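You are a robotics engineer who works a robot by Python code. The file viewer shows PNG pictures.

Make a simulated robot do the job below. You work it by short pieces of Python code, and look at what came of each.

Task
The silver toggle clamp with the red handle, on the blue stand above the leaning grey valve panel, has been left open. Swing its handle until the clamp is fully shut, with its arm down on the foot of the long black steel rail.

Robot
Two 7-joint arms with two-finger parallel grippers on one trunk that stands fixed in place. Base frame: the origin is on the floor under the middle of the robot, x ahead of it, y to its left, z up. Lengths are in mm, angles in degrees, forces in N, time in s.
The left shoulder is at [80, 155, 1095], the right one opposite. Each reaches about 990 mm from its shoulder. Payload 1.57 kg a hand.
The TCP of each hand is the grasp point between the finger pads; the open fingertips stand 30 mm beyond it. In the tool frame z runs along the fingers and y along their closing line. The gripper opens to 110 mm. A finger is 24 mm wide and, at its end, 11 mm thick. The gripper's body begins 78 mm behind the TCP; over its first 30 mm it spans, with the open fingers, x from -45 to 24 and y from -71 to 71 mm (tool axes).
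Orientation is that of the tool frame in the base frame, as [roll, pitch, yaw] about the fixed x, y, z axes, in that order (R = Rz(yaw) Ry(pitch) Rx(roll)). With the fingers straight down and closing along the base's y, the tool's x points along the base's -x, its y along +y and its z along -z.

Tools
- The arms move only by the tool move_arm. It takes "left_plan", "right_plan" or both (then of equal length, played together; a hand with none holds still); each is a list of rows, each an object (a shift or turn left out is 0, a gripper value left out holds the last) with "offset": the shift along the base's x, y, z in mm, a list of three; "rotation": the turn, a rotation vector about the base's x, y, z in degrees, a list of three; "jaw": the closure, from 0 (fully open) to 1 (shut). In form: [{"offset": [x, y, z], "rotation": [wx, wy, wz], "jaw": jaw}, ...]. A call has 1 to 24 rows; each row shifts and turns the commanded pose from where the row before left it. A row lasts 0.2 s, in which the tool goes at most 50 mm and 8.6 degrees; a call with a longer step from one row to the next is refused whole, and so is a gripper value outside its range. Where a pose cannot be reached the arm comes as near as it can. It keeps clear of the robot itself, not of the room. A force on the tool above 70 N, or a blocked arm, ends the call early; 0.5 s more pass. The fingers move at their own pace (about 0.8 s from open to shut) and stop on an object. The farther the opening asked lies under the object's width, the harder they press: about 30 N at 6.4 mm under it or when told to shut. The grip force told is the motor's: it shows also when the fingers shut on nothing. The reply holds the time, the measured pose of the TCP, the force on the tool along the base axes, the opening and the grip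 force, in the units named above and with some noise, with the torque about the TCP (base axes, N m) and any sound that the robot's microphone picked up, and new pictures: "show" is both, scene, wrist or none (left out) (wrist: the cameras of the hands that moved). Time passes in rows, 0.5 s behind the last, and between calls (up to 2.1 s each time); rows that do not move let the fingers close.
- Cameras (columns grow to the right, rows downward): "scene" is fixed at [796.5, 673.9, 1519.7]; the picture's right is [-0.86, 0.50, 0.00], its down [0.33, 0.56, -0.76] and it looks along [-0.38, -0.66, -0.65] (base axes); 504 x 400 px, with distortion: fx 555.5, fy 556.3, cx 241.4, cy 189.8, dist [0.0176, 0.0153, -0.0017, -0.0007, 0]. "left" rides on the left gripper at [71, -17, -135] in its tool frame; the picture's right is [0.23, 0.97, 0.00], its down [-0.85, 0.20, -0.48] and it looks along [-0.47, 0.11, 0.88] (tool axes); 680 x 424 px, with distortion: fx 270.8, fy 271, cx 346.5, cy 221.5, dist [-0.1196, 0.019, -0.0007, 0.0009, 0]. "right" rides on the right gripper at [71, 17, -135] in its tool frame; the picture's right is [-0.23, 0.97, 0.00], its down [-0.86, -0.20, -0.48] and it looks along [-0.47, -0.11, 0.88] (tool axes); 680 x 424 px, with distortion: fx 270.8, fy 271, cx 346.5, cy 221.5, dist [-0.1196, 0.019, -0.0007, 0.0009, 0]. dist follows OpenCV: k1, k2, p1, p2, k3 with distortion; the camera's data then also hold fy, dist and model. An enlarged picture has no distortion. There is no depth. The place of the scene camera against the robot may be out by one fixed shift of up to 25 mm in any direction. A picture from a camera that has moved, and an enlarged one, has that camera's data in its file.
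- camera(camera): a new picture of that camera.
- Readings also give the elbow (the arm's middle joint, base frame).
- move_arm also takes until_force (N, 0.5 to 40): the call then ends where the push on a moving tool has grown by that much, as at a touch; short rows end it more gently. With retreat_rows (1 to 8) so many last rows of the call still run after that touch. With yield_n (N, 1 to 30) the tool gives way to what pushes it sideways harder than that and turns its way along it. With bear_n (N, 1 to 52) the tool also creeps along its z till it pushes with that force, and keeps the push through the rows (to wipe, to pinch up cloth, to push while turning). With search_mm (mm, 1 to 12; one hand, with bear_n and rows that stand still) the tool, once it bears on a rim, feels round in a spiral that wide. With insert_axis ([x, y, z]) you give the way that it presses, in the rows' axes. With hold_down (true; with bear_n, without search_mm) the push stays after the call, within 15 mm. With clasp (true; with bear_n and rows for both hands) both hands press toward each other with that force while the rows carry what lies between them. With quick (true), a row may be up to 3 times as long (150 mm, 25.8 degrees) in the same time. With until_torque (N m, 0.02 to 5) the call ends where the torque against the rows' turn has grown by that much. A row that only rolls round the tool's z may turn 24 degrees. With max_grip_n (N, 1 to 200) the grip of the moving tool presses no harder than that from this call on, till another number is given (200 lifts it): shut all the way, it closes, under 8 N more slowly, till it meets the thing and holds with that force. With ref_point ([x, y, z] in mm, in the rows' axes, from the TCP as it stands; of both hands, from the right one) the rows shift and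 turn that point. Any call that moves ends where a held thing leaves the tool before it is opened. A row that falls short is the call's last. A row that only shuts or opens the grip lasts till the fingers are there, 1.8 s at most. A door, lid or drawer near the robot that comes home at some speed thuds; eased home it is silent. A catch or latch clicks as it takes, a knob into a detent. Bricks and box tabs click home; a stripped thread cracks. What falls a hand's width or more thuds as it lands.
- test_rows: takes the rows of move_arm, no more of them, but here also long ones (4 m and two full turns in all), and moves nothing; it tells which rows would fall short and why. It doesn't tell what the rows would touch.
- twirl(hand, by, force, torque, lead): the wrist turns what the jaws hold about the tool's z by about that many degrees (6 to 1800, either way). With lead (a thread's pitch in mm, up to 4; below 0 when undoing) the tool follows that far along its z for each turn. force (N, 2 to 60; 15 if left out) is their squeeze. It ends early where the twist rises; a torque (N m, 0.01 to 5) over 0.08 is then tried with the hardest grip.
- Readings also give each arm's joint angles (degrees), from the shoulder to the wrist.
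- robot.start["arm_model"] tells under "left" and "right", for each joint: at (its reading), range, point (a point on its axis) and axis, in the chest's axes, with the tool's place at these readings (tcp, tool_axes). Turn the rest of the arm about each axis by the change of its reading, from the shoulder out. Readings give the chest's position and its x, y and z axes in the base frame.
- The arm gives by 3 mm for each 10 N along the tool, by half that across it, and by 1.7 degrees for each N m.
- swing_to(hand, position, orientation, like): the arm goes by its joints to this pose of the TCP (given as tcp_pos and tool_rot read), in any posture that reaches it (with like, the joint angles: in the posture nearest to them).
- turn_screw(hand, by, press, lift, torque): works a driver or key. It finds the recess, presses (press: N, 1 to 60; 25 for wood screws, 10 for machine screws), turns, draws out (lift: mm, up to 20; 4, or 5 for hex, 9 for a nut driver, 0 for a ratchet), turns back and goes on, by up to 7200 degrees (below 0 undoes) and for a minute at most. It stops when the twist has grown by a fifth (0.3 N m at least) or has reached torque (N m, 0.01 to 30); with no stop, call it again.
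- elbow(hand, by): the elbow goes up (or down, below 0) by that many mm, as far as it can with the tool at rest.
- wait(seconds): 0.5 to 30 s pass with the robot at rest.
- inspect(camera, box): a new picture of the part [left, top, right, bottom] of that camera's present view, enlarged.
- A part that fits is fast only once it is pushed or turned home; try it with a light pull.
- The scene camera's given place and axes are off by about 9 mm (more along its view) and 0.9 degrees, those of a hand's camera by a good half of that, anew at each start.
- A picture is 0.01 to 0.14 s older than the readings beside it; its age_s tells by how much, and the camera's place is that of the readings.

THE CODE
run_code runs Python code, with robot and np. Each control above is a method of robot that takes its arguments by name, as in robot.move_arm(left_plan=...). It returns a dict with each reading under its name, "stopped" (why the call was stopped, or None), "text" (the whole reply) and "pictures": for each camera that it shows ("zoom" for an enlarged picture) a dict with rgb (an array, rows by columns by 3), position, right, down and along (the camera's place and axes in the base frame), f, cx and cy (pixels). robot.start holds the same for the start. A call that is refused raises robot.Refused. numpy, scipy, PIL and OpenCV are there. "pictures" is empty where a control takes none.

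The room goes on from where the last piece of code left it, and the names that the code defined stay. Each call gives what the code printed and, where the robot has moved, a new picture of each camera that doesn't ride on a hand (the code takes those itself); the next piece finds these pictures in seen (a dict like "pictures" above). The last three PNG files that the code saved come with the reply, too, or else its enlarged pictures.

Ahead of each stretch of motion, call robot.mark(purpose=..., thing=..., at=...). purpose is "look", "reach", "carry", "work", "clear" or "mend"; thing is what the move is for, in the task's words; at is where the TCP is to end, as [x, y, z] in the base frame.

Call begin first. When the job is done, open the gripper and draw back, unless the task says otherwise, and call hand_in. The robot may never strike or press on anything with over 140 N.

Request:
begin()

```text
The code runs in /workdir/runs/start0.
t: 0.0
left_tcp_pos: [491.1, 450.2, 1143.7]
left_tool_rot: [-180.0, -0.1, -179.9]
left_contact_force: [-0.1, 0.1, -0.6]
left_torque: [0.02, 0.0, -0.01]
left_width: 110.2
left_grasp_force: 0.0
left_joint angles: [28.4, 13.2, -3.2, 89.0, -7.3, 73.1, -29.6]
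left_elbow: [191.0, 279.8, 1452.7]
right_tcp_pos: [649.3, -15.9, 1129.7]
right_tool_rot: [180.0, 0.0, 179.9]
right_contact_force: [0.9, -0.8, -0.6]
right_torque: [0.02, 0.03, -0.02]
right_width: 110.3
right_grasp_force: 0.1
right_joint angles: [-19.7, 33.3, -3.1, 71.6, -7.3, 77.8, 18.8]
right_elbow: [315.1, -123.4, 1410.9]
chest position: [84.3, 1.0, 1094.2]
chest axes: [[1.0, -0.0004, -0.0032], [0.0004, 1.0, -0.0009], [0.0032, 0.0009, 1.0]]
at 0 s; pictures: scene
```

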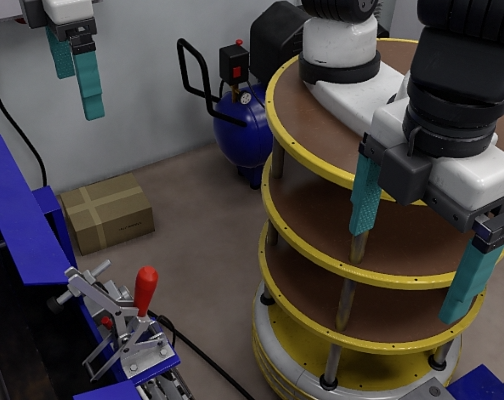

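```python
from PIL import Image
import cv2
print(robot.start.keys())
print(robot.start['arm_model'])
def save(p,name,s=1):
    im=Image.fromarray(p['rgb'])
    if s!=1: im=im.resize((int(im.width*s),int(im.height*s)),Image.LANCZOS)
    im.save(name)
z=robot.inspect(camera='scene',box=[30,240,210,400]); Z0=z['pictures']['zoom']; save(Z0,'z0.png')
print({k:v for k,v in Z0.items() if k!='rgb'},Z0['rgb'].shape)
L0=robot.camera(camera='left')['pictures']['left']; save(L0,'l0.png',1.5)
R0=robot.camera(camera='right')['pictures']['right']; save(R0,'r0.png',1.5)
print({k:v for k,v in L0.items() if k!='rgb'})
print({k:v for k,v in R0.items() if k!='rgb'})
```

```text
dict_keys(['stopped', 'text', 't', 'left_tcp_pos', 'left_tool_rot', 'left_contact_force', 'left_torque', 'left_width', 'left_grasp_force', 'left_joint angles', 'left_elbow', 'right_tcp_pos', 'right_tool_rot', 'right_contact_force', 'right_torque', 'right_width', 'right_grasp_force', 'right_joint angles', 'right_elbow', 'chest position', 'chest axes', 'pictures', 'arm_model'])
{'left': {'at': [28.37, 13.16, -3.19, 89.03, -7.34, 73.05, -29.62], 'range': [[-129.0, 129.0], [-84.0, 118.0], [-147.0, 147.0], [2.0, 147.0], [-164.0, 164.0], [-115.0, 115.0], [-172.0, 172.0]], 'point': [[-3.0, 130.2, -147.6], [-3.5, 154.0, 0.5], [19.7, 184.7, 111.7], [105.9, 274.4, 359.5], [205.7, 336.8, 364.2], [402.7, 448.6, 296.4], [403.1, 448.6, 226.4]], 'axis': [[-0.0032, 0.1584, 0.9874], [-0.4747, 0.8688, -0.1409], [-0.1973, -0.261, -0.9449], [-0.5216, 0.8441, -0.1242], [-0.8333, -0.4728, 0.2866], [-0.4939, 0.8695, -0.0018], [-0.0054, -0.001, 1.0]], 'slides': [False, False, False, False, False, False, False], 'tcp': [404.0, 448.8, 53.4], 'tool_axes': [[-1.0, 0.0004, -0.0054], [0.0004, 1.0, 0.001], [0.0054, 0.001, -1.0]]}, 'right': {'at':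 [-19.67, 33.27, -3.08, 71.64, -7.29, 77.75, 18.79], 'range': [[-129.0, 129.0], [-84.0, 118.0], [-147.0, 147.0], [2.0, 147.0], [-164.0, 164.0], [-115.0, 115.0], [-172.0, 172.0]], 'point': [[-3.0, -132.0, -147.8], [-3.5, -156.0, 0.2], [56.9, -150.3, 101.0], [229.1, -124.9, 316.9], [341.2, -92.0, 331.3], [560.4, -17.6, 282.6], [560.8, -17.6, 212.6]], 'axis': [[0.0032, 0.1602, -0.9871], [-0.3371, 0.9295, 0.1498], [0.5138, 0.0483, 0.8565], [-0.2943, 0.9478, 0.1231], [0.9267, 0.3145, -0.2059], [-0.3215, 0.9469, -0.001], [0.0063, 0.0011, -1.0]], 'slides': [False, False, False, False, False, False, False], 'tcp': [561.9, -17.4, 39.7], 'tool_axes': [[-1.0, 0.0006, -0.0063], [0.0006, 1.0, 0.0011], [0.0063, 0.0011, -1.0]]}}
{'position': array([ 796.5,  673.9, 1519.7]), 'right': array([-0.8632,  0.5048,  0.    ]), 'down': array([ 0.328 ,  0.5609, -0.7602]), 'along': array([-0.3838, -0.6562, -0.6497]), 'f': 1377.0, 'cx': 551.8, 'cy': -124.3, 'age_s': 0.031} (396, 504, 3)
{'position': array([ 421.3,  435.1, 1279.7]), 'right': array([-0.2267,  0.9739, -0.003 ]), 'down': array([0.8549, 0.2004, 0.4786]), 'along': array([ 0.4667,  0.1059, -0.8781]), 'f': 270.8, 'cx': 346.5, 'cy': 221.5, 'fy': 271.0, 'dist': array([-0.1196,  0.019 , -0.0007,  0.0009,  0.    ]), 'model': 'radial', 'age_s': 0.05}
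{'position': array([5.7780e+02, 9.0000e-01, 1.2654e+03]), 'right': array([ 0.229 ,  0.9734, -0.0017]), 'down': array([ 0.8549, -0.2003,  0.4785]), 'along': array([ 0.4654, -0.111 , -0.8781]), 'f': 270.8, 'cx': 346.5, 'cy': 221.5, 'fy': 271.0, 'dist': array([-0.1196,  0.019 , -0.0007,  0.0009,  0.    ]), 'model': 'radial', 'age_s': 0.042}
at 0 s; pictures: z0.png, l0.png, r0.png
```

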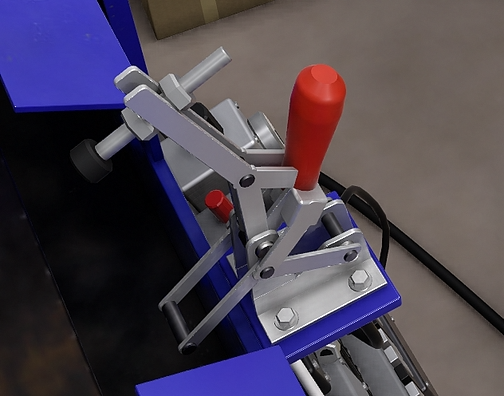

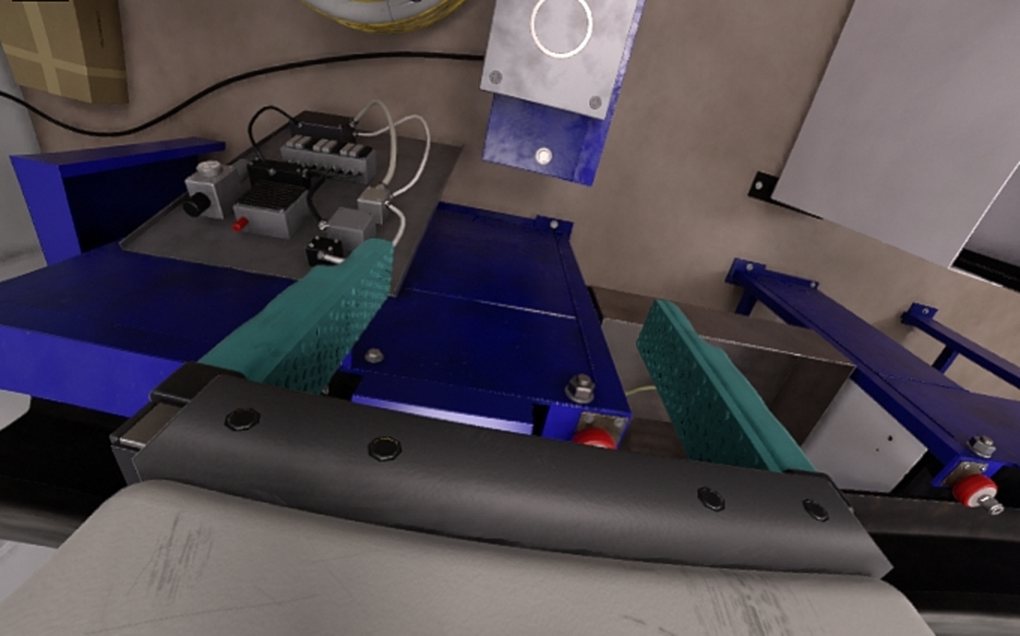

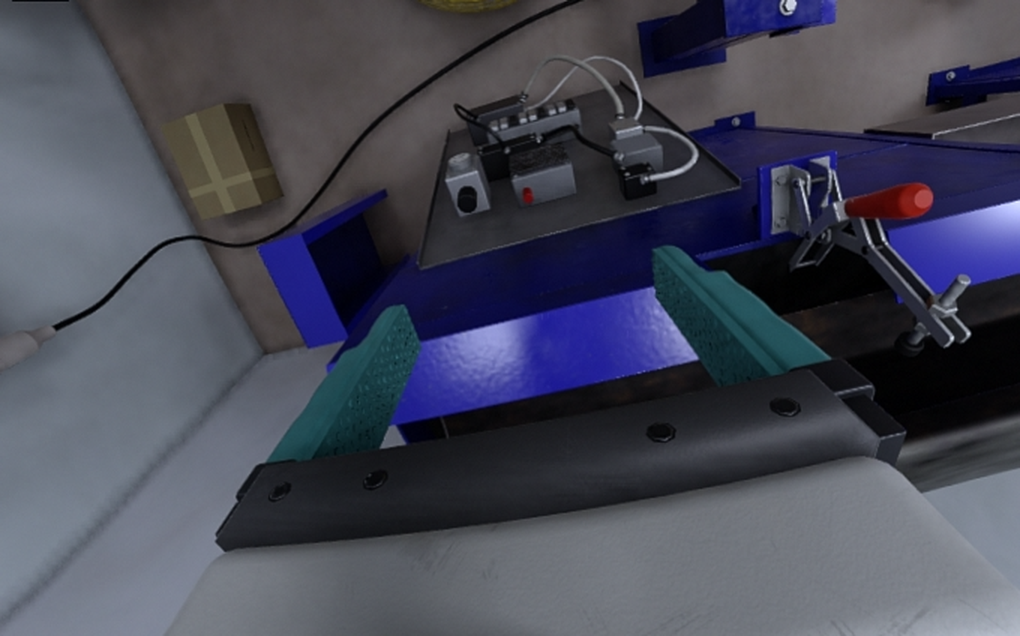

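```python
z=robot.inspect(camera='right',box=[490,85,670,250]); Z1=z['pictures']['zoom']; save(Z1,'z1.png',2)
print({k:v for k,v in Z1.items() if k!='rgb'},Z1['rgb'].shape)
z=robot.inspect(camera='scene',box=[70,295,190,390]); Z2=z['pictures']['zoom']; save(Z2,'z2.png',2)
print({k:v for k,v in Z2.items() if k!='rgb'},Z2['rgb'].shape)
z=robot.inspect(camera='scene',box=[40,245,170,345]); Z3=z['pictures']['zoom']; save(Z3,'z3.png',2)
print({k:v for k,v in Z3.items() if k!='rgb'},Z3['rgb'].shape)
```

```text
{'position': array([5.7780e+02, 9.0000e-01, 1.2654e+03]), 'right': array([ 0.229 ,  0.9734, -0.0017]), 'down': array([ 0.8549, -0.2003,  0.4785]), 'along': array([ 0.4654, -0.111 , -0.8781]), 'f': 575.0, 'cx': -233.8, 'cy': 350.0, 'age_s': 0.042} (423, 680, 3)
{'position': array([ 796.5,  673.9, 1519.7]), 'right': array([-0.8632,  0.5048,  0.    ]), 'down': array([ 0.328 ,  0.5609, -0.7602]), 'along': array([-0.3838, -0.6562, -0.6497]), 'f': 2317.9, 'cx': 715.5, 'cy': -438.1, 'age_s': 0.031} (396, 504, 3)
{'position': array([ 796.5,  673.9, 1519.7]), 'right': array([-0.8632,  0.5048,  0.    ]), 'down': array([ 0.328 ,  0.5609, -0.7602]), 'along': array([-0.3838, -0.6562, -0.6497]), 'f': 2162.4, 'cx': 781.5, 'cy': -211.1, 'age_s': 0.031} (396, 504, 3)
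at 0 s; pictures: z1.png, z2.png, z3.png
```

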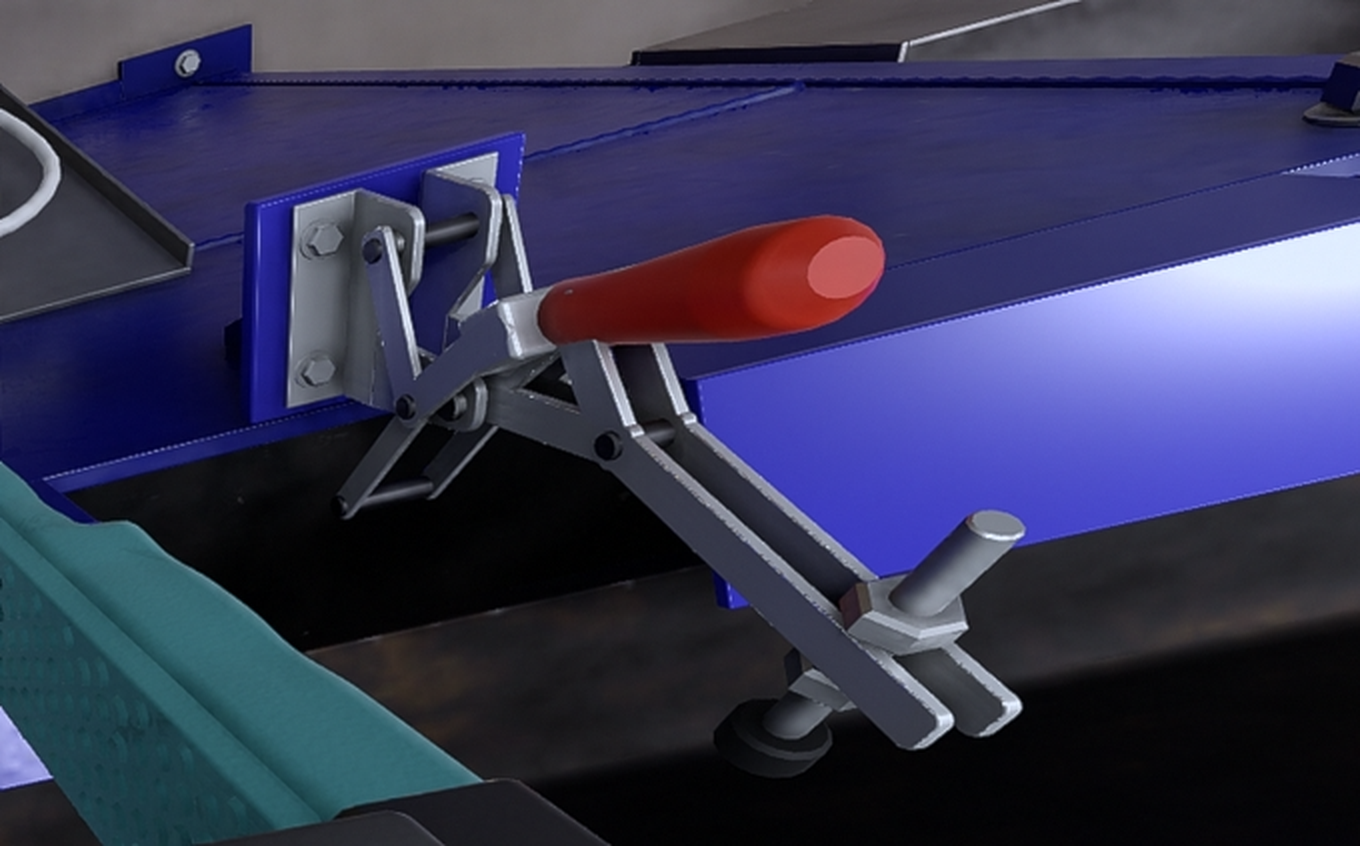

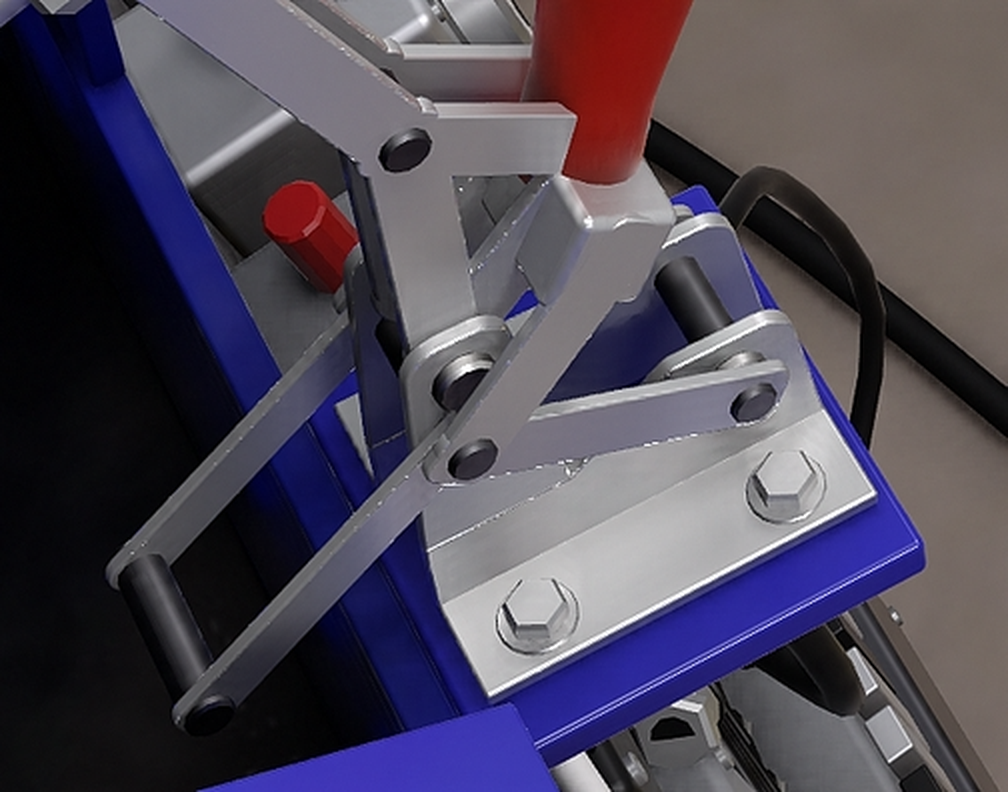

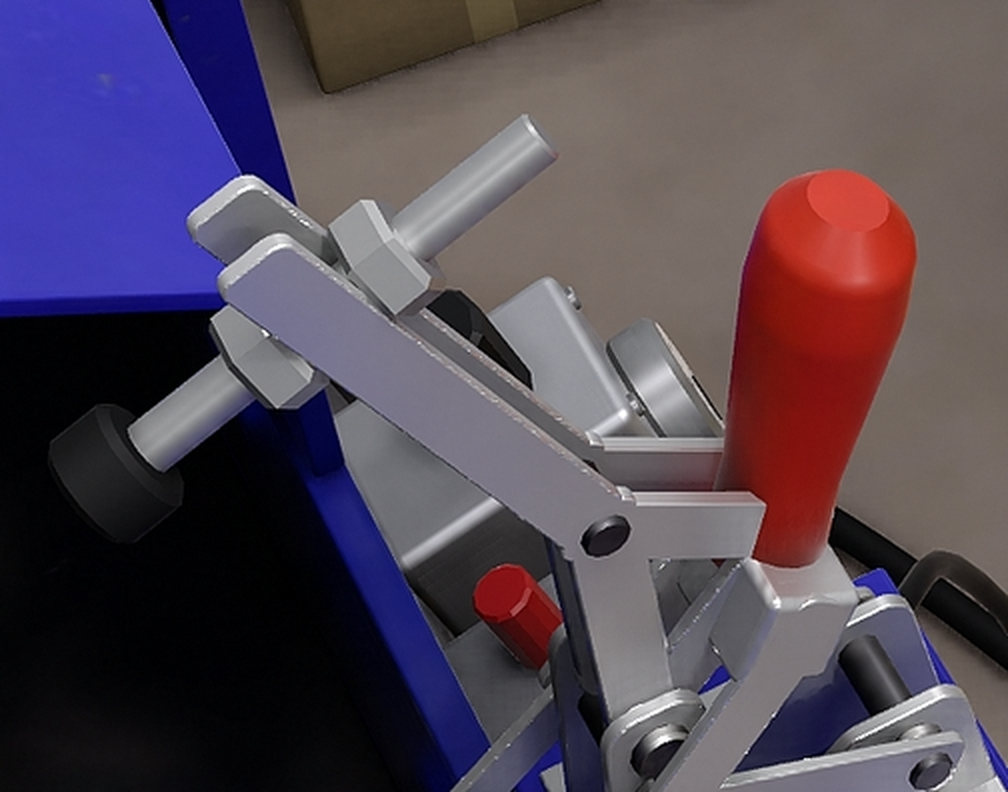

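```python
def ray(P,u,v,s=1):
    u=(u+0.5)/s-0.5; v=(v+0.5)/s-0.5
    if 'dist' in P:
        K=np.array([[P['f'],0,P['cx']],[0,P['fy'],P['cy']],[0,0,1]])
        x,y=cv2.undistortPoints(np.array([[[u,v]]],float),K,np.array(P['dist']))[0,0]
    else:
        x=(u-P['cx'])/P['f']; y=(v-P['cy'])/P['f']
    d=x*P['right']+y*P['down']+P['along']
    return np.array(P['position'],float),d/np.linalg.norm(d)
def tri(*rs):
    A=np.zeros((3,3));b=np.zeros(3)
    for o,d in rs:
        M=np.eye(3)-np.outer(d,d);A+=M;b+=M@o
    p=np.linalg.solve(A,b)
    return p,[np.linalg.norm(np.cross(p-o,d)) for o,d in rs]
def onplane(r,ax,val):
    o,d=r; return o+d*(val-o[ax])/d[ax]
def proj(P,p,s=1):
    q=np.array(p)-P['position']
    c=np.array([q@P['right'],q@P['down'],q@P['along']])
    if 'dist' in P:
        K=np.array([[P['f'],0,P['cx']],[0,P['fy'],P['cy']],[0,0,1]])
        uv=cv2.projectPoints(c[None],np.zeros(3),np.zeros(3),K,np.array(P['dist']))[0][0,0]
    else: uv=np.array([P['f']*c[0]/c[2]+P['cx'],P['f']*c[1]/c[2]+P['cy']])
    return (uv+0.5)*s-0.5
np.set_printoptions(precision=1,suppress=True)
print('handle top',tri(ray(Z1,843,267,2),ray(Z3,846,199,2)))
print('spindle top',tri(ray(Z1,997,526,2),ray(Z3,541,136,2)))
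print('plate corner -x -y',tri(ray(Z1,255,205,2),ray(Z2,700,187,2)))
print('plate corner -x +y',tri(ray(Z1,523,133,2),ray(Z2,920,540,2)))
print('foot corner -x +y',tri(ray(Z1,498,153,2),ray(Z2,876,492,2)))
print('handle base',tri(ray(Z1,555,317,2),ray(Z2,603,160,2)))
print('arm tip -y',tri(ray(Z1,945,722,2),ray(Z3,245,182,2)))
print('arm tip +y',tri(ray(Z1,1015,705,2),ray(Z3,278,240,2)))
print('link rod mid',tri(ray(Z1,392,496,2),ray(Z2,172,630,2)))
```

```text
handle top (array([ 669.9,  244.1, 1025. ]), [np.float64(0.49049788600736166), np.float64(0.49049788600745314)])
spindle top (array([ 711.7,  245.8, 1063.9]), [np.float64(1.1762995564073873), np.float64(1.1762995564072298)])
plate corner -x -y (array([663. , 206.3, 884.9]), [np.float64(0.7594273438066849), np.float64(0.759427343806581)])
plate corner -x +y (array([660.4, 283.8, 883.2]), [np.float64(0.1488961164400538), np.float64(0.1488961164401616)])
foot corner -x +y (array([663.5, 274.8, 886.9]), [np.float64(0.053686036926662524), np.float64(0.053686036926531844)])
handle base (array([690.5, 245.9, 955.8]), [np.float64(1.6644241363462118), np.float64(1.6644241363461216)])
arm tip -y (array([ 750.2,  241.4, 1071.4]), [np.float64(2.291307990761681), np.float64(2.291307990761451)])
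arm tip +y (array([ 749.4,  253.5, 1071.1]), [np.float64(2.359065049656568), np.float64(2.359065049656572)])
link rod mid (array([765.1, 249.9, 896.3]), [np.float64(1.8768726716084492), np.float64(1.8768726716084319)])
at 0 s; pictures: none, as the robot has not moved
```

```python
from scipy.optimize import least_squares
for nm,P,pts in [('scene foot edge',Z2,[(876,492),(492,695)]),('scene bolts',Z2,[(785,478),(537,605)]),('right foot edge',Z1,[(293,207),(287,406)]),('right bolts',Z1,[(325,238),(319,370)]),('right plate edge',Z1,[(257,205),(251,422)]),('right plate back',Z1,[(255,205),(523,133)]),('scene plate back',Z2,[(700,187),(920,540)])]:
    zz=891 if 'bolts' in nm else 886
    a,b=[onplane(ray(P,*p,2),2,zz) for p in pts]
    print(nm,a,b,np.degrees(np.arctan2(*(b-a)[1::-1])))
pins={'rear':((753,403),(372,251)),'hpin':((472,458),(404,407)),'link':((210,713),(339,505)),'armpiv':((465,385),(447,410)),'armpin':((405,150),(607,447))}
for yaw in (0,2,4):
  ax=np.array([-np.sin(np.radians(yaw)),np.cos(np.radians(yaw)),0])
  for k,(a,b) in pins.items():
    f=lambda x: np.r_[(proj(Z2,x[:3]+x[3]*ax,2)-a)/2,proj(Z1,x[:3]-x[3]*ax,2)-b]
    r=least_squares(f,[700,245,920,15]); print(yaw,k,r.x)
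```

```text
scene foot edge [663.4 274.2 886. ] [728.2 276.8 886. ] 2.307664062985803
scene bolts [675.6 268.  891. ] [717.3 269.2 891. ] 1.7497014338472583
right foot edge [665.2 217.2 886. ] [728. 220. 886.] 2.5802025998237434
right bolts [675.4 224.5 891. ] [716.3 226.2 891. ] 2.4374325800374326
right plate edge [662.1 206.5 886. ] [730.8 208.8 886. ] 1.9274697345356182
right plate back [662.  205.9 886. ] [659.6 281.8 886. ] 91.77061498746271
scene plate back [663.9 206.9 886. ] [661.1 285.4 886. ] 92.03079380284794
0 rear [677.7 246.2 908.3  18.4]
0 hpin [720.7 247.3 925.2  16.3]
0 link [766.1 249.2 889.1  11.1]
0 armpiv [718.8 247.3 938.6  13.4]
0 armpin [717.9 246.8 984.2   5.5]
2 rear [677.8 246.1 905.8  16.8]
2 hpin [721.  247.3 923.3  15. ]
2 link [766.4 249.1 887.8  10.3]
2 armpiv [719.  247.3 937.1  12.3]
2 armpin [718.  246.9 983.7   5.1]
4 rear [677.9 246.1 903.7  15.4]
4 hpin [721.2 247.3 921.7  13.9]
4 link [766.6 249.1 886.6   9.6]
4 armpiv [719.2 247.3 935.8  11.4]
4 armpin [718.1 246.9 983.2   4.7]
at 0 s; pictures: none, as the robot has not moved
```

```python
yaw=np.radians(2.1); EX=np.array([np.cos(yaw),np.sin(yaw),0]); EY=np.array([-np.sin(yaw),np.cos(yaw),0]); EZ=np.array([0,0,1.])
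O=np.array([677.8,245.8,0])
def side(P,u,v,h,s=2):
    o,d=ray(P,u,v,s); t=(h-(o-O)@EY)/(d@EY); return o+t*d
for nm,P,uv,h in [('A',Z2,(753,403),17),('B',Z2,(472,458),17),('C',Z2,(210,713),17),('D',Z2,(465,385),14),('E',Z2,(405,150),9),('tail top',Z2,(577,115),7.5),('tail bot',Z2,(562,174),7.5),('arm low edge1',Z3,(230,302),7.5),('arm low edge2',Z3,(565,548),7.5),('spindle top',Z3,(541,136),0),('spindle low',Z3,(148,448),0),('pad end',Z3,(90,492),0),('htop',Z3,(846,199),0),('hbase',Z2,(603,160),0),
   ('A',Z1,(372,251),-17),('B',Z1,(404,407),-17),('C',Z1,(339,505),-17),('D',Z1,(447,410),-14),('E',Z1,(607,447),-9),('htop',Z1,(843,267),0),('hbase',Z1,(560,317),0)]:
    print(nm,side(P,*uv,h))
# handle width
a=side(Z3,742,270,0);b=side(Z3,915,275,0);print('handle w',a,b,np.linalg.norm(a-b))
# surroundings: left/right hand cams
print('panel top +y corner',tri(ray(L0,397,296,1.5),ray(R0,741,187,1.5)))
print('panel top -y corner',tri(ray(L0,121,245,1.5),ray(R0,418,266,1.5)))
print('red knob',tri(ray(L0,238,226,1.5),ray(R0,528,198,1.5)))
print('panel low +y',tri(ray(L0,461,147,1.5),ray(R0,622,83,1.5)))
S0=robot.camera(camera='scene')['pictures']['scene']; save(S0,'s0.png',2)
# rectified side view
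def rect(P,h,x0=560,x1=860,z0=860,z1=1100,k=4):
    xs,zs=np.meshgrid(np.arange(x0,x1,1/k),np.arange(z1,z0,-1/k))
    pts=O+(xs-O[0])[...,None]*EX+h*EY+zs[...,None]*EZ
    q=pts-P['position']; zc=q@P['along']
    return cv2.remap(P['rgb'],(P['f']*(q@P['right'])/zc+P['cx']).astype(np.float32),(P['f']*(q@P['down'])/zc+P['cy']).astype(np.float32),cv2.INTER_CUBIC)
Image.fromarray(rect(Z0,12)).save('rect.png')
```

```text
A [677.2 262.8 905.7]
B [720.8 264.4 926.3]
C [766.5 266.1 897.9]
D [718.8 261.3 939.4]
E [718.6 256.3 989.2]
tail top [693.3 253.9 977.7]
tail bot [697.1 254.  966.6]
arm low edge1 [ 760.   256.3 1067.9]
arm low edge2 [724.7 255.  988.7]
spindle top [ 713.1  247.1 1065.9]
spindle low [ 775.3  249.4 1038.9]
pad end [ 784.3  249.7 1035.4]
htop [ 670.8  245.5 1026.8]
hbase [688.9 246.2 955.4]
A [678.2 228.8 906.7]
B [720.3 230.3 926.2]
C [761.1 231.8 898.9]
D [718.4 233.3 939.5]
E [716.1 238.2 987.9]
htop [ 669.9  245.5 1023.8]
hbase [692.3 246.3 956.3]
handle w [ 688.4  246.2 1021.7] [ 661.8  245.2 1003.7] 32.08620509401049
panel top +y corner (array([730.4, 294.9, 665.5]), [np.float64(2.971417339849252), np.float64(2.9714173398493493)])
panel top -y corner (array([ 739. , -201.8,  671.8]), [np.float64(3.8265086166085163), np.float64(3.8265086166084696)])
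red knob (array([690. , -16.1, 605.4]), [np.float64(4.606955881398969), np.float64(4.606955881399095)])
panel low +y (array([541.7, 285.7,  29.6]), [np.float64(7.804015009574338), np.float64(7.804015009574272)])
at 0 s; pictures: s0.png, rect.png
```

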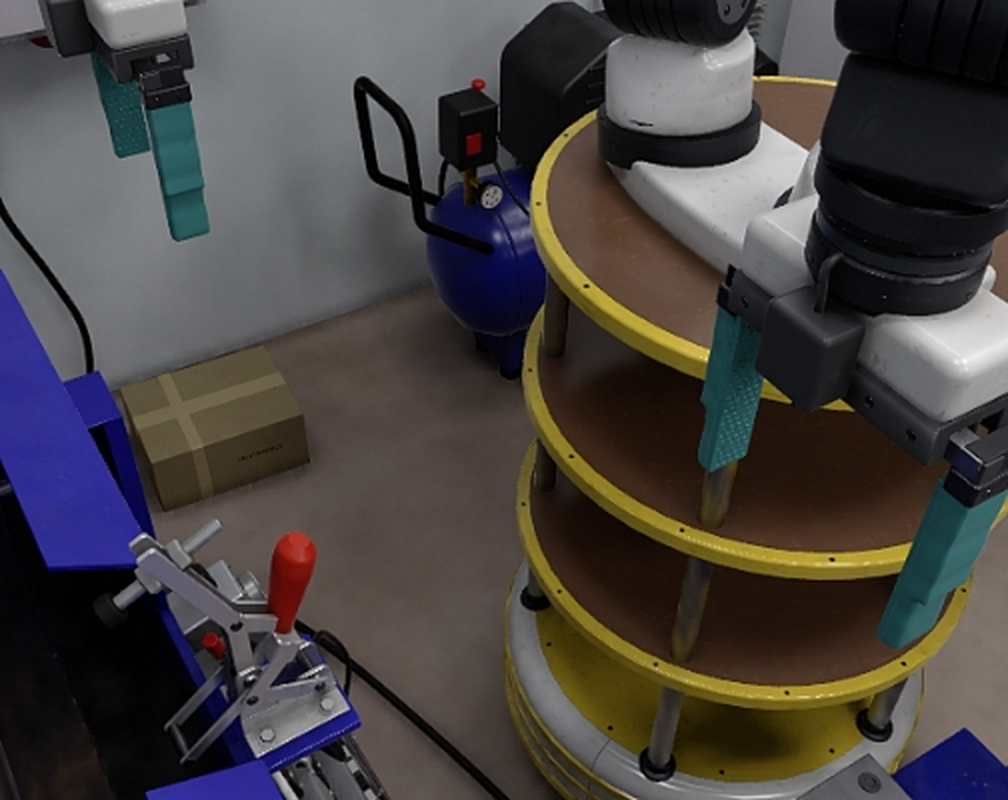

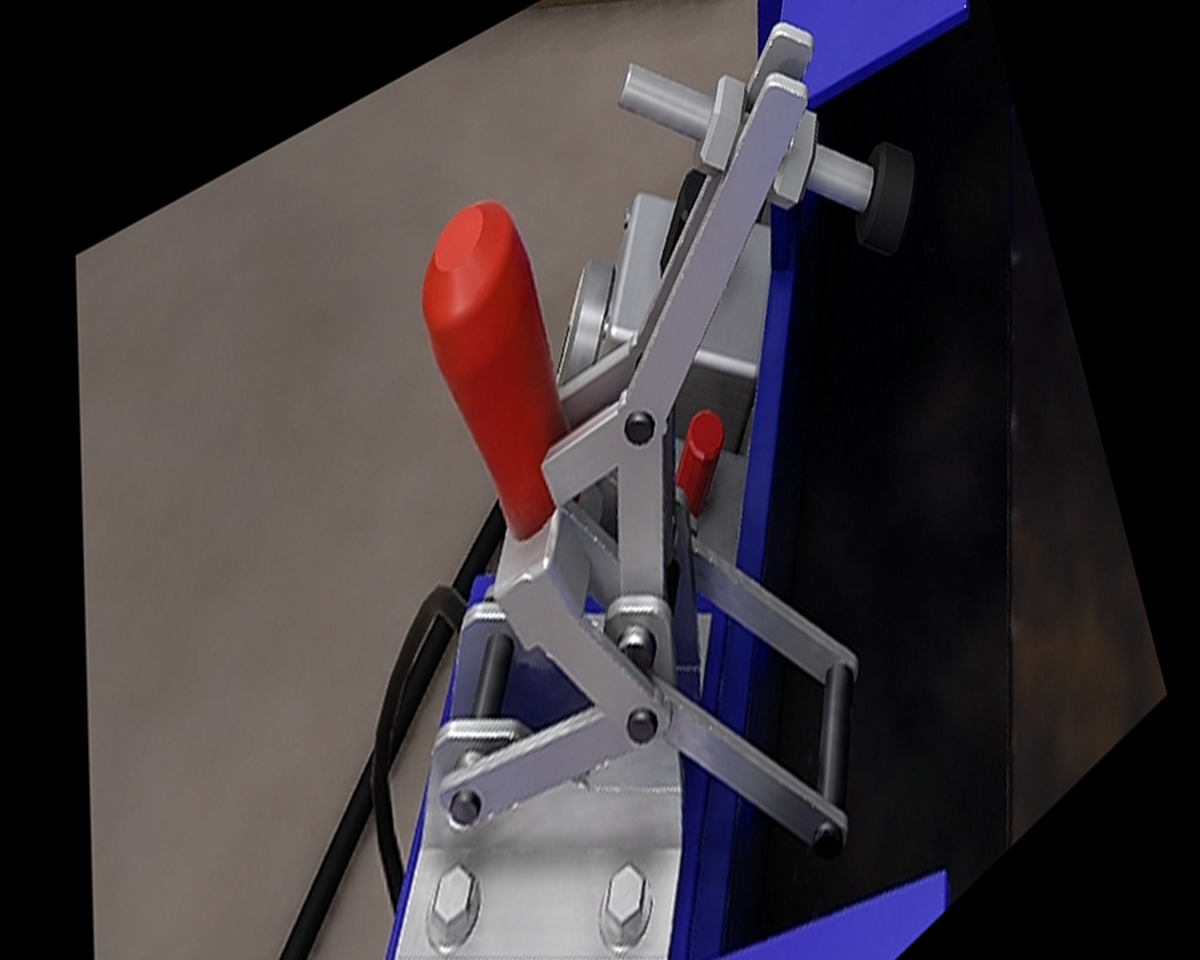

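```python
from scipy.spatial.transform import Rotation as Rot
A=np.array([677.7,245.8,906.]); G=np.array([675.2,245.5,1007.5])
def Rof(rpy): return Rot.from_euler('xyz',rpy,degrees=True)
Rdown=Rot.from_matrix(np.diag([-1.,1,-1]))
def Rtool(t): return Rot.from_rotvec(-np.radians(t)*EY)*Rot.from_rotvec(yaw*EZ)*Rdown
def rows_from(poses,p0,R0_):
    rows=[]
    for ps in poses:
        p,R=ps[:2]
        r={'offset':[float(x) for x in p-p0],'rotation':[float(x) for x in (R*R0_.inv()).as_rotvec(degrees=True)]}
        if len(ps)>2: r['jaw']=float(ps[2])
        rows.append(r); p0,R0_=p,R
    return rows
def arc(th,G=G,A=A): return A+Rot.from_rotvec(-np.radians(th)*EY).apply(G-A)
st=robot.start
for hand in ('left','right'):
  for t0 in (0,8):
    p0=np.array(st[hand+'_tcp_pos']);R0_=Rof(st[hand+'_tool_rot'])
    zt=Rtool(t0).apply([0,0,1])
    poses=[(G-75*zt,Rtool(t0)),(G,Rtool(t0))]+[(arc(t),Rtool(t0+t)) for t in range(5,66,5)]
    r=robot.test_rows(**{hand+'_plan':rows_from(poses,p0,R0_)}); print(hand,t0,r['text'])
def fk(hand,q):
    m=st['arm_model'][hand]; R=Rot.identity(); t=np.zeros(3); pts=[];axs=[]
    for i in range(7):
        p=np.array(m['point'][i]);a=np.array(m['axis'][i]);pts.append(R.apply(p)+t);axs.append(R.apply(a))
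        Ri=Rot.from_rotvec(a*np.radians(q[i]-m['at'][i])); t=t+R.apply(p-Ri.apply(p)); R=R*Ri
    C=np.array(st['chest axes']).T; c=np.array(st['chest position'])
    return C@(R.apply(m['tcp'])+t)+c, Rot.from_matrix(C@R.as_matrix()@np.array(m['tool_axes']).T), np.array(pts)@C.T+c, np.array(axs)@C.T
def ik(hand,q,p,R):
    q=np.array(q,float)
    for _ in range(60):
        pp,RR,pts,axs=fk(hand,q); e=np.r_[(p-pp)/300,(R*RR.inv()).as_rotvec()]
        J=np.vstack([np.cross(axs,pp-pts).T/300,axs.T]); q+=0.4*np.degrees(J.T@np.linalg.solve(J@J.T+1e-4*np.eye(6),e))
    return q
for hand in ('left','right'):
    q=st[hand+'_joint angles']
    for t in range(0,61,10):
        q=ik(hand,q,arc(t),Rtool(t)); print(hand,t,q,fk(hand,q)[2][3])
```

```text
left 0 every row is in reach
left 8 every row is in reach
right 0 right hand would fall short: row 1 (row 1: the arm is stretched; short by 18.0 mm and 0.0 degrees; another posture of the arm reaches the last pose)
right 8 every row is in reach
left 0 [  7.7  37.5   2.3  78.9 -11.8  63.3   1.6] [ 347.8  234.6 1373.4]
left 10 [  8.3  29.6   2.1  93.9 -12.9  46.1   2.9] [ 305.8  237.2 1407.6]
left 20 [  8.5  23.6   1.1 107.1 -14.8  28.8   4.6] [ 271.2  237.  1429.8]
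left 30 [  6.3  19.8  -3.1 118.9 -18.6  10.7   8.1] [ 248.7  231.8 1442.8]
left 40 [ -3.   19.2 -15.6 129.1 -19.4  -9.5   9.3] [ 245.5  213.6 1447.9]
left 50 [ -5.8  22.2 -21.  137.5 -15.9 -30.8   5.5] [ 262.9  205.9 1440.5]
left 60 [ -3.7  28.9 -21.3 143.4 -14.6 -53.5   3.5] [ 302.4  206.5 1416.5]
right 0 [-35.4  68.3  -0.4  31.2  -7.1  85.8  33.9] [ 389.7   43.7 1237.5]
right 10 [-39.7  55.5  -3.6  58.6 -11.2  63.8  39.5] [ 347.8   30.1 1317.7]
right 20 [-46.   48.9  -8.9  75.  -17.   47.4  47.6] [ 307.9   32.1 1356.7]
right 30 [-55.5  46.2 -17.9  87.6 -24.6  33.1  59.3] [ 265.2   50.2 1376. ]
right 40 [-69.5  48.6 -32.8  97.5 -32.2  19.6  74.4] [ 210.7   92.1 1372.8]
right 50 [-85.5  59.1 -51.3 104.8 -33.7   6.1  88.7] [ 138.1  157.4 1328. ]
right 60 [-97.   75.5 -64.4 109.6 -26.7  -4.2  97.7] [  68.4  212.3 1236.8]
at 0 s; pictures: scene
```

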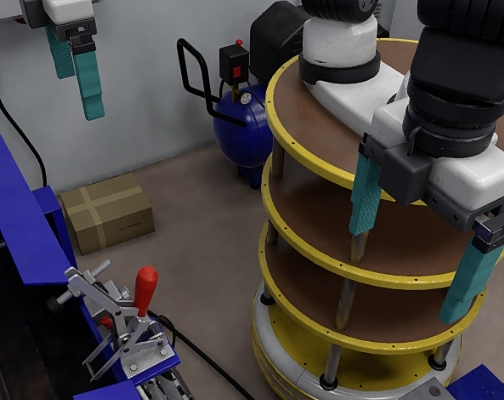

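```python
T0=2.0
p0=np.array(st['left_tcp_pos']);R0_=Rof(st['left_tool_rot'])
zt=Rtool(T0).apply([0,0,1]); PRE=G-75*zt
def ease(n): 
    s=np.arange(1,n+1)/n; return s*s*(3-2*s)
def line(p0,R0_,p1,R1,n,j0=None,j1=None):
    rv=(R1*R0_.inv()).as_rotvec()
    return [(p0+(p1-p0)*s,Rot.from_rotvec(rv*s)*R0_)+(() if j1 is None else (j0+(j1-j0)*s,)) for s in ease(n)]
robot.mark(purpose='reach',thing='red handle of the toggle clamp',at=[float(x) for x in G])
r=robot.move_arm(left_plan=rows_from(line(p0,R0_,PRE,Rtool(T0),10,0.45,0.45),p0,R0_),show='wrist')
print(r['text']); L1=r['pictures']['left']; save(L1,'l1.png',1.5)
c=proj(L1,[700,246,970]); print(c, proj(L1,[670.3,245.5,1025.5],1.5))
Z4=robot.inspect(camera='left',box=[int(c[0]-90),int(c[1]-70),int(c[0]+90),int(c[1]+70)])['pictures']['zoom']; save(Z4,'z4.png',2)
Z5=robot.inspect(camera='scene',box=[40,190,240,390])['pictures']['zoom']; save(Z5,'z5.png',2)
```

```text
t: 3.0
left_tcp_pos: [671.8, 245.9, 1085.1]
left_tool_rot: [179.9, 2.3, -178.0]
left_contact_force: [0.3, -0.1, -0.6]
left_torque: [0.0, 0.01, 0.01]
left_width: 60.4
left_grasp_force: 0.0
left_joint angles: [6.4, 31.2, 2.0, 76.4, -10.9, 69.5, 0.7]
left_elbow: [315.6, 230.1, 1400.3]
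right_tcp_pos: [649.2, -15.9, 1129.8]
right_tool_rot: [-179.9, -0.1, 179.9]
right_contact_force: [0.2, 0.4, -1.1]
right_torque: [0.0, 0.01, 0.02]
right_width: 110.3
right_grasp_force: 0.1
right_joint angles: [-19.7, 33.2, -3.1, 71.7, -7.3, 77.8, 18.9]
right_elbow: [312.4, -123.1, 1412.2]
left joints allow a turn about the tool's z of: [190.0, -210.0]
chest position: [84.8, 0.6, 1094.2]
chest axes: [[1.0, -0.0001, -0.0037], [0.0001, 1.0, -0.0005], [0.0037, 0.0005, 1.0]]
[340.  183.4] [520.8 265.3]
at 3 s; pictures: scene, l1.png, z4.png, z5.png
```

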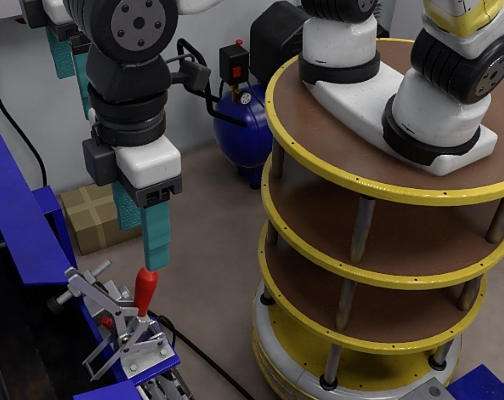

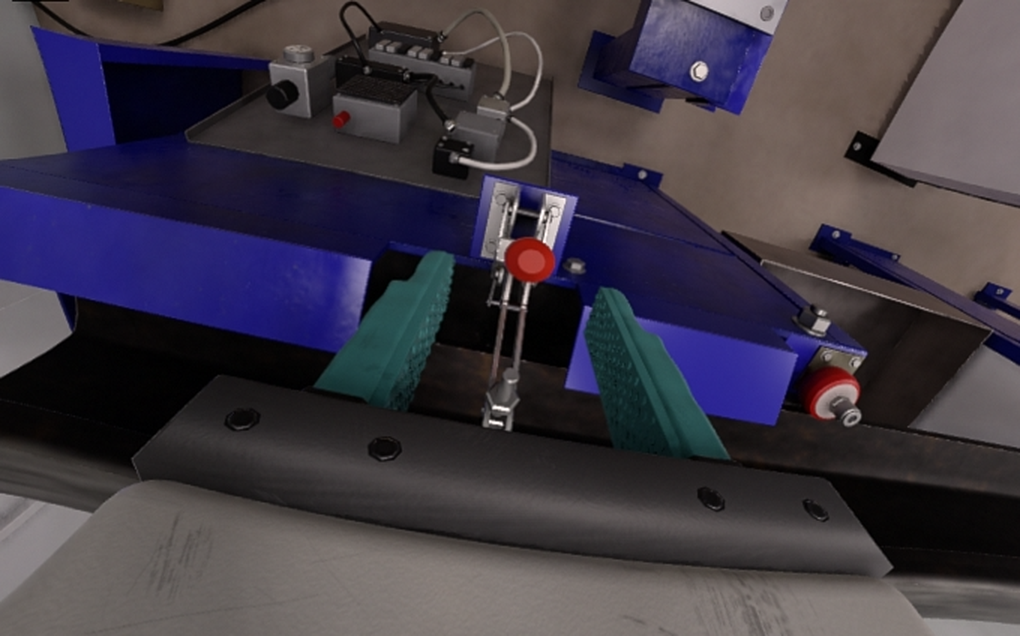

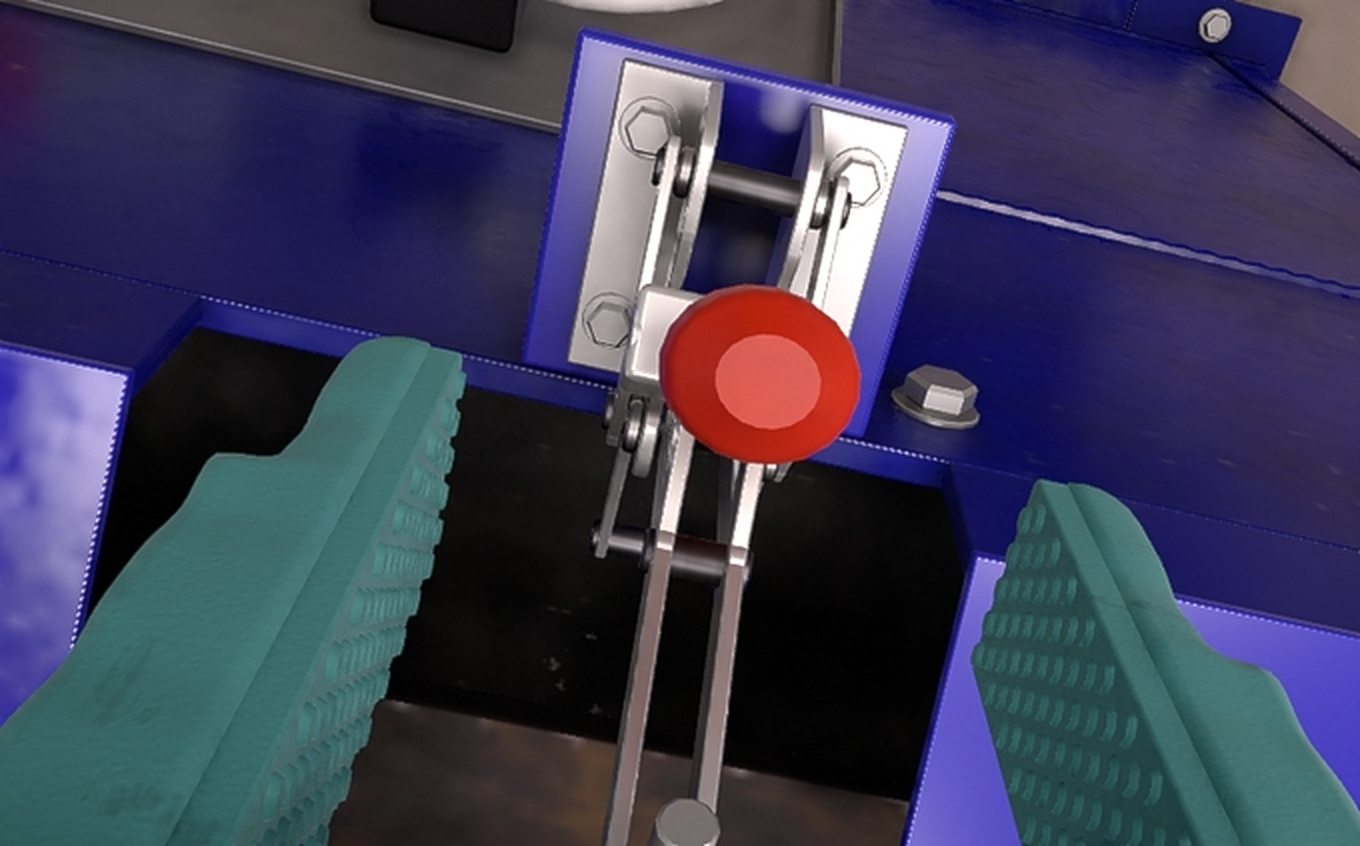

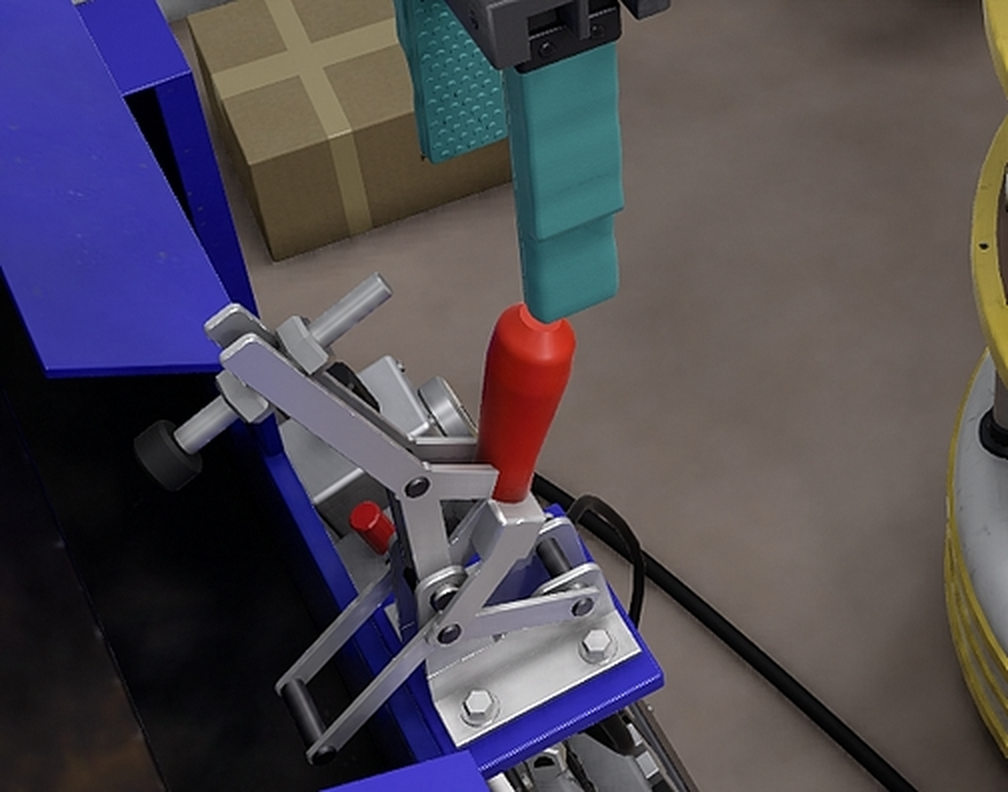

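```python
Z6=robot.inspect(camera='right',box=[500,60,680,240])['pictures']['zoom']; save(Z6,'z6.png',2)
pt=np.array(r['left_tcp_pos']);Rt=Rof(r['left_tool_rot']);w=r['left_width']/2
for nm,q in [('-y,near',[12,-w,30]),('-y,far',[-12,-w,30]),('+y,near',[12,w,30]),('+y,far',[-12,w,30]),('+y outer near',[12,w+11,30]),('+y outer far',[-12,w+11,30])]:
    P=pt+Rt.apply(q); print(nm,P,proj(Z4,P,2),proj(Z5,P,2),proj(Z6,P,2))
print('htop L/S',tri(ray(Z4,768,381,2),ray(Z3,846,199,2)))
print('htop L/R',tri(ray(Z4,768,381,2),ray(Z1,843,267,2)))
print('corner L/S',tri(ray(Z4,907,127,2),ray(Z2,876,492,2)))
print('corner L/R',tri(ray(Z4,907,127,2),ray(Z1,498,153,2)))
print('spindle L/S',tri(ray(Z4,687,826,2),ray(Z3,541,136,2)),tri(ray(Z4,687,826,2),ray(Z1,997,526,2)))
print('rod',onplane(ray(Z4,754,188,2),2,906),onplane(ray(Z4,768,381,2),2,1025))
for uv in [(625,61),(907,127),(568,360)]: print(onplane(ray(Z4,*uv,2),2,887))
```

```text
-y,near [ 662.1  215.4 1054.6] [474.4 356.3] [516.7 175.6] [865.4 385.8]
-y,far [ 686.   216.2 1055.6] [442.1 553.1] [441.2 204.4] [839. 507.]
+y,near [ 660.   275.8 1054.7] [1007.7  475.2] [607.7 305. ] [1229.5  295.8]
+y,far [ 683.9  276.6 1055.7] [945.  658.3] [528.9 337.9] [1183.9  426.1]
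+y outer near [ 659.6  286.8 1054.7] [1100.6  496. ] [625.5 330.4] [1299.   278.6]
+y outer far [ 683.5  287.6 1055.7] [1032.9  676.6] [546.1 364.1] [1249.6  410.7]
htop L/S (array([ 668.8,  248.6, 1027.8]), [np.float64(2.9724191053925666), np.float64(2.972419105392478)])
htop L/R (array([ 670.9,  251.2, 1017.7]), [np.float64(1.1437362185928894), np.float64(1.143736218592976)])
corner L/S (array([660.6, 277.5, 888.2]), [np.float64(3.6767536615792107), np.float64(3.676753661579066)])
corner L/R (array([662.1, 280.3, 879. ]), [np.float64(3.0790572349631384), np.float64(3.07905723496292)])
spindle L/S (array([ 711.4,  250. , 1066.1]), [np.float64(2.8122095141165606), np.float64(2.812209514116414)]) (array([ 714.2,  252.7, 1058.3]), [np.float64(0.05155897579537467), np.float64(0.051558975795637445)])
rod [672.8 251.2 906. ] [ 667.1  250.3 1025. ]
[660.2 221.2 887. ]
[657.5 279.2 887. ]
[723.9 223.5 887. ]
at 3 s; pictures: z6.png
```

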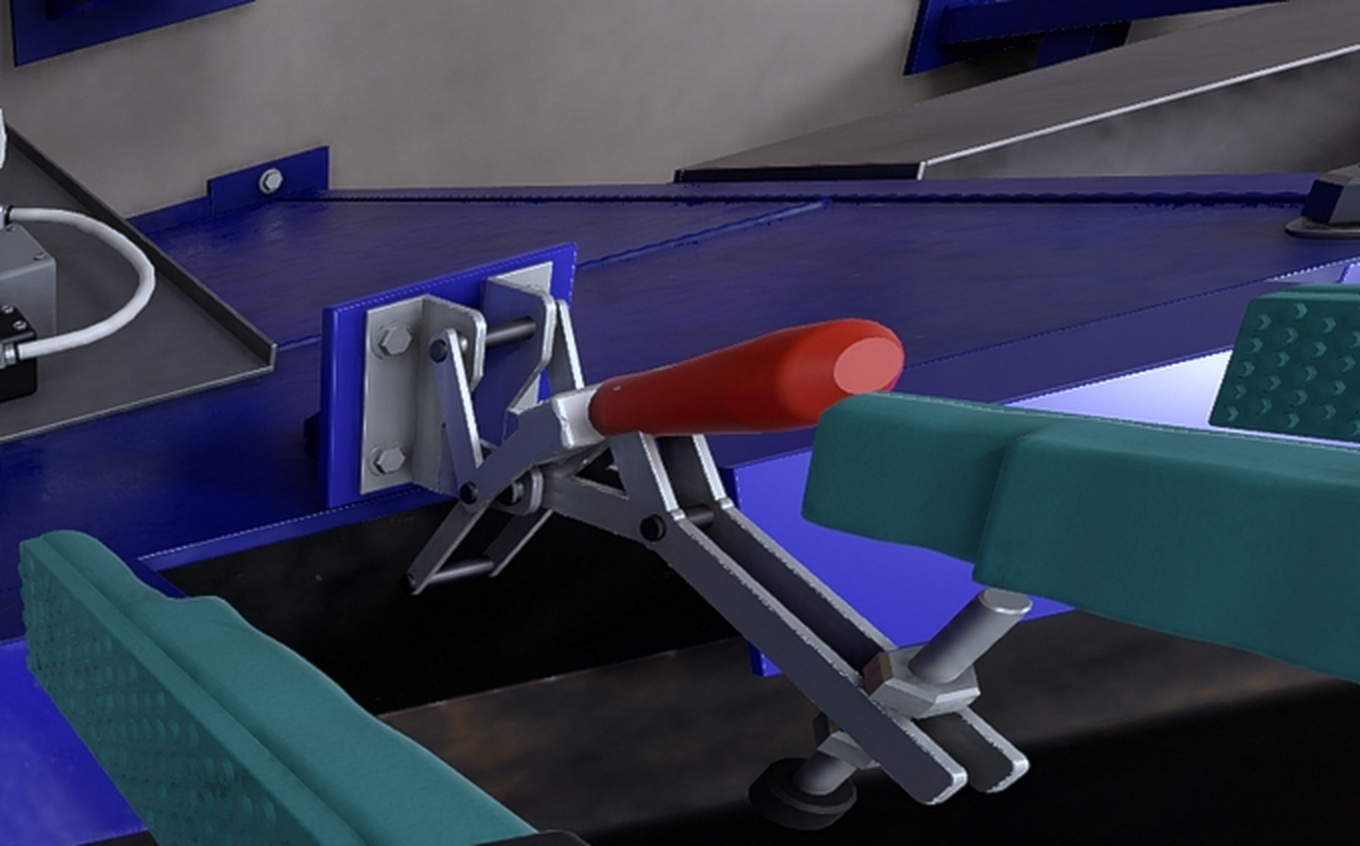

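```python
tipc=pt+Rt.apply([0,0,30])
def shift(P,duv):
    uv=proj(P,tipc,2)+duv; o,d=ray(P,*uv,2); q=o+d*((tipc-o)@d); return tipc-q
sL=shift(Z4,[9,1]); sS=shift(Z5,[-6,-41]); sR=shift(Z6,[20,0]); print(sL,sS,sR)
def sh(r_,s): return (r_[0]+s,r_[1])
H=tri(sh(ray(Z4,768,381,2),sL),sh(ray(Z3,846,199,2),sS),sh(ray(Z6,867,366,2),sR)); print('htop',H)
print('corner',tri(sh(ray(Z4,907,127,2),sL),sh(ray(Z2,876,492,2),sS),sh(ray(Z6,553,262,2),sR)))
print('spindle',tri(sh(ray(Z4,687,826,2),sL),sh(ray(Z3,541,136,2),sS),sh(ray(Z6,1006,601,2),sR)))
print('A+',tri(sh(ray(Z4,848,208,2),sL),sh(ray(Z2,753,403,2),sS)))
print('A-',tri(sh(ray(Z4,656,167,2),sL),sh(ray(Z6,438,350,2),sR)))
```

```text
[ 0.2 -1.  -0. ] [ 2.6  8.  -8.4] [-0.  -1.5 -1.8]
htop (array([ 672. ,  250.7, 1015. ]), [np.float64(1.0167625765813793), np.float64(0.5464064783418379), np.float64(0.60095390362402)])
corner (array([663.6, 280.4, 874.2]), [np.float64(3.54807131282788), np.float64(1.6221707126335667), np.float64(2.0918881754182195)])
spindle (array([ 715.4,  252.6, 1055.4]), [np.float64(1.0002101666074086), np.float64(0.4457486703640383), np.float64(0.6354181704490954)])
A+ (array([677. , 269.6, 893.6]), [np.float64(2.3936090432933588), np.float64(2.3936090432931163)])
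A- (array([677.5, 230.9, 899. ]), [np.float64(1.6506443807446374), np.float64(1.65064438074481)])
at 3 s; pictures: none, as the robot has not moved
```

```python
A=np.array([678.3,250.4,896.5]); G=np.array([675.7,250.2,999.5])
robot.mark(purpose='reach',thing='red handle of the toggle clamp',at=[float(x) for x in G])
rows=rows_from(line(PRE,Rtool(T0),G,Rtool(T0),6),PRE,Rtool(T0))+[{'jaw':1.0}]
r=robot.move_arm(left_plan=rows,show='wrist'); print(r['text'])
save(r['pictures']['left'],'l2.png',1.5)
Z7=robot.inspect(camera='scene',box=[40,220,240,400])['pictures']['zoom']; save(Z7,'z7.png',2)
Z8=robot.inspect(camera='right',box=[500,60,680,240])['pictures']['zoom']; save(Z8,'z8.png',2)
```

```text
t: 5.5
left_tcp_pos: [675.8, 251.6, 1001.2]
left_tool_rot: [179.9, 1.9, -178.0]
left_contact_force: [-0.1, -2.7, 0.0]
left_torque: [0.04, -0.03, -0.01]
left_width: 27.6
left_grasp_force: 30.1
left_joint angles: [7.6, 36.0, 1.3, 82.0, -11.3, 59.3, 0.7]
left_elbow: [339.1, 232.1, 1383.6]
right_tcp_pos: [649.3, -16.1, 1129.8]
right_tool_rot: [-179.9, -0.1, 179.9]
right_contact_force: [0.2, 0.2, -0.1]
right_torque: [-0.03, 0.01, 0.01]
right_width: 110.3
right_grasp_force: 0.2
right_joint angles: [-19.7, 33.2, -3.1, 71.7, -7.3, 77.8, 18.9]
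right_elbow: [313.5, -120.7, 1412.0]
left joints allow a turn about the tool's z of: [200.0, -220.0]
chest position: [84.1, 0.3, 1094.4]
chest axes: [[1.0, -0.0001, -0.0038], [0.0001, 1.0, -0.0004], [0.0038, 0.0004, 1.0]]
at 6 s; pictures: scene, l2.png, z7.png, z8.png
```

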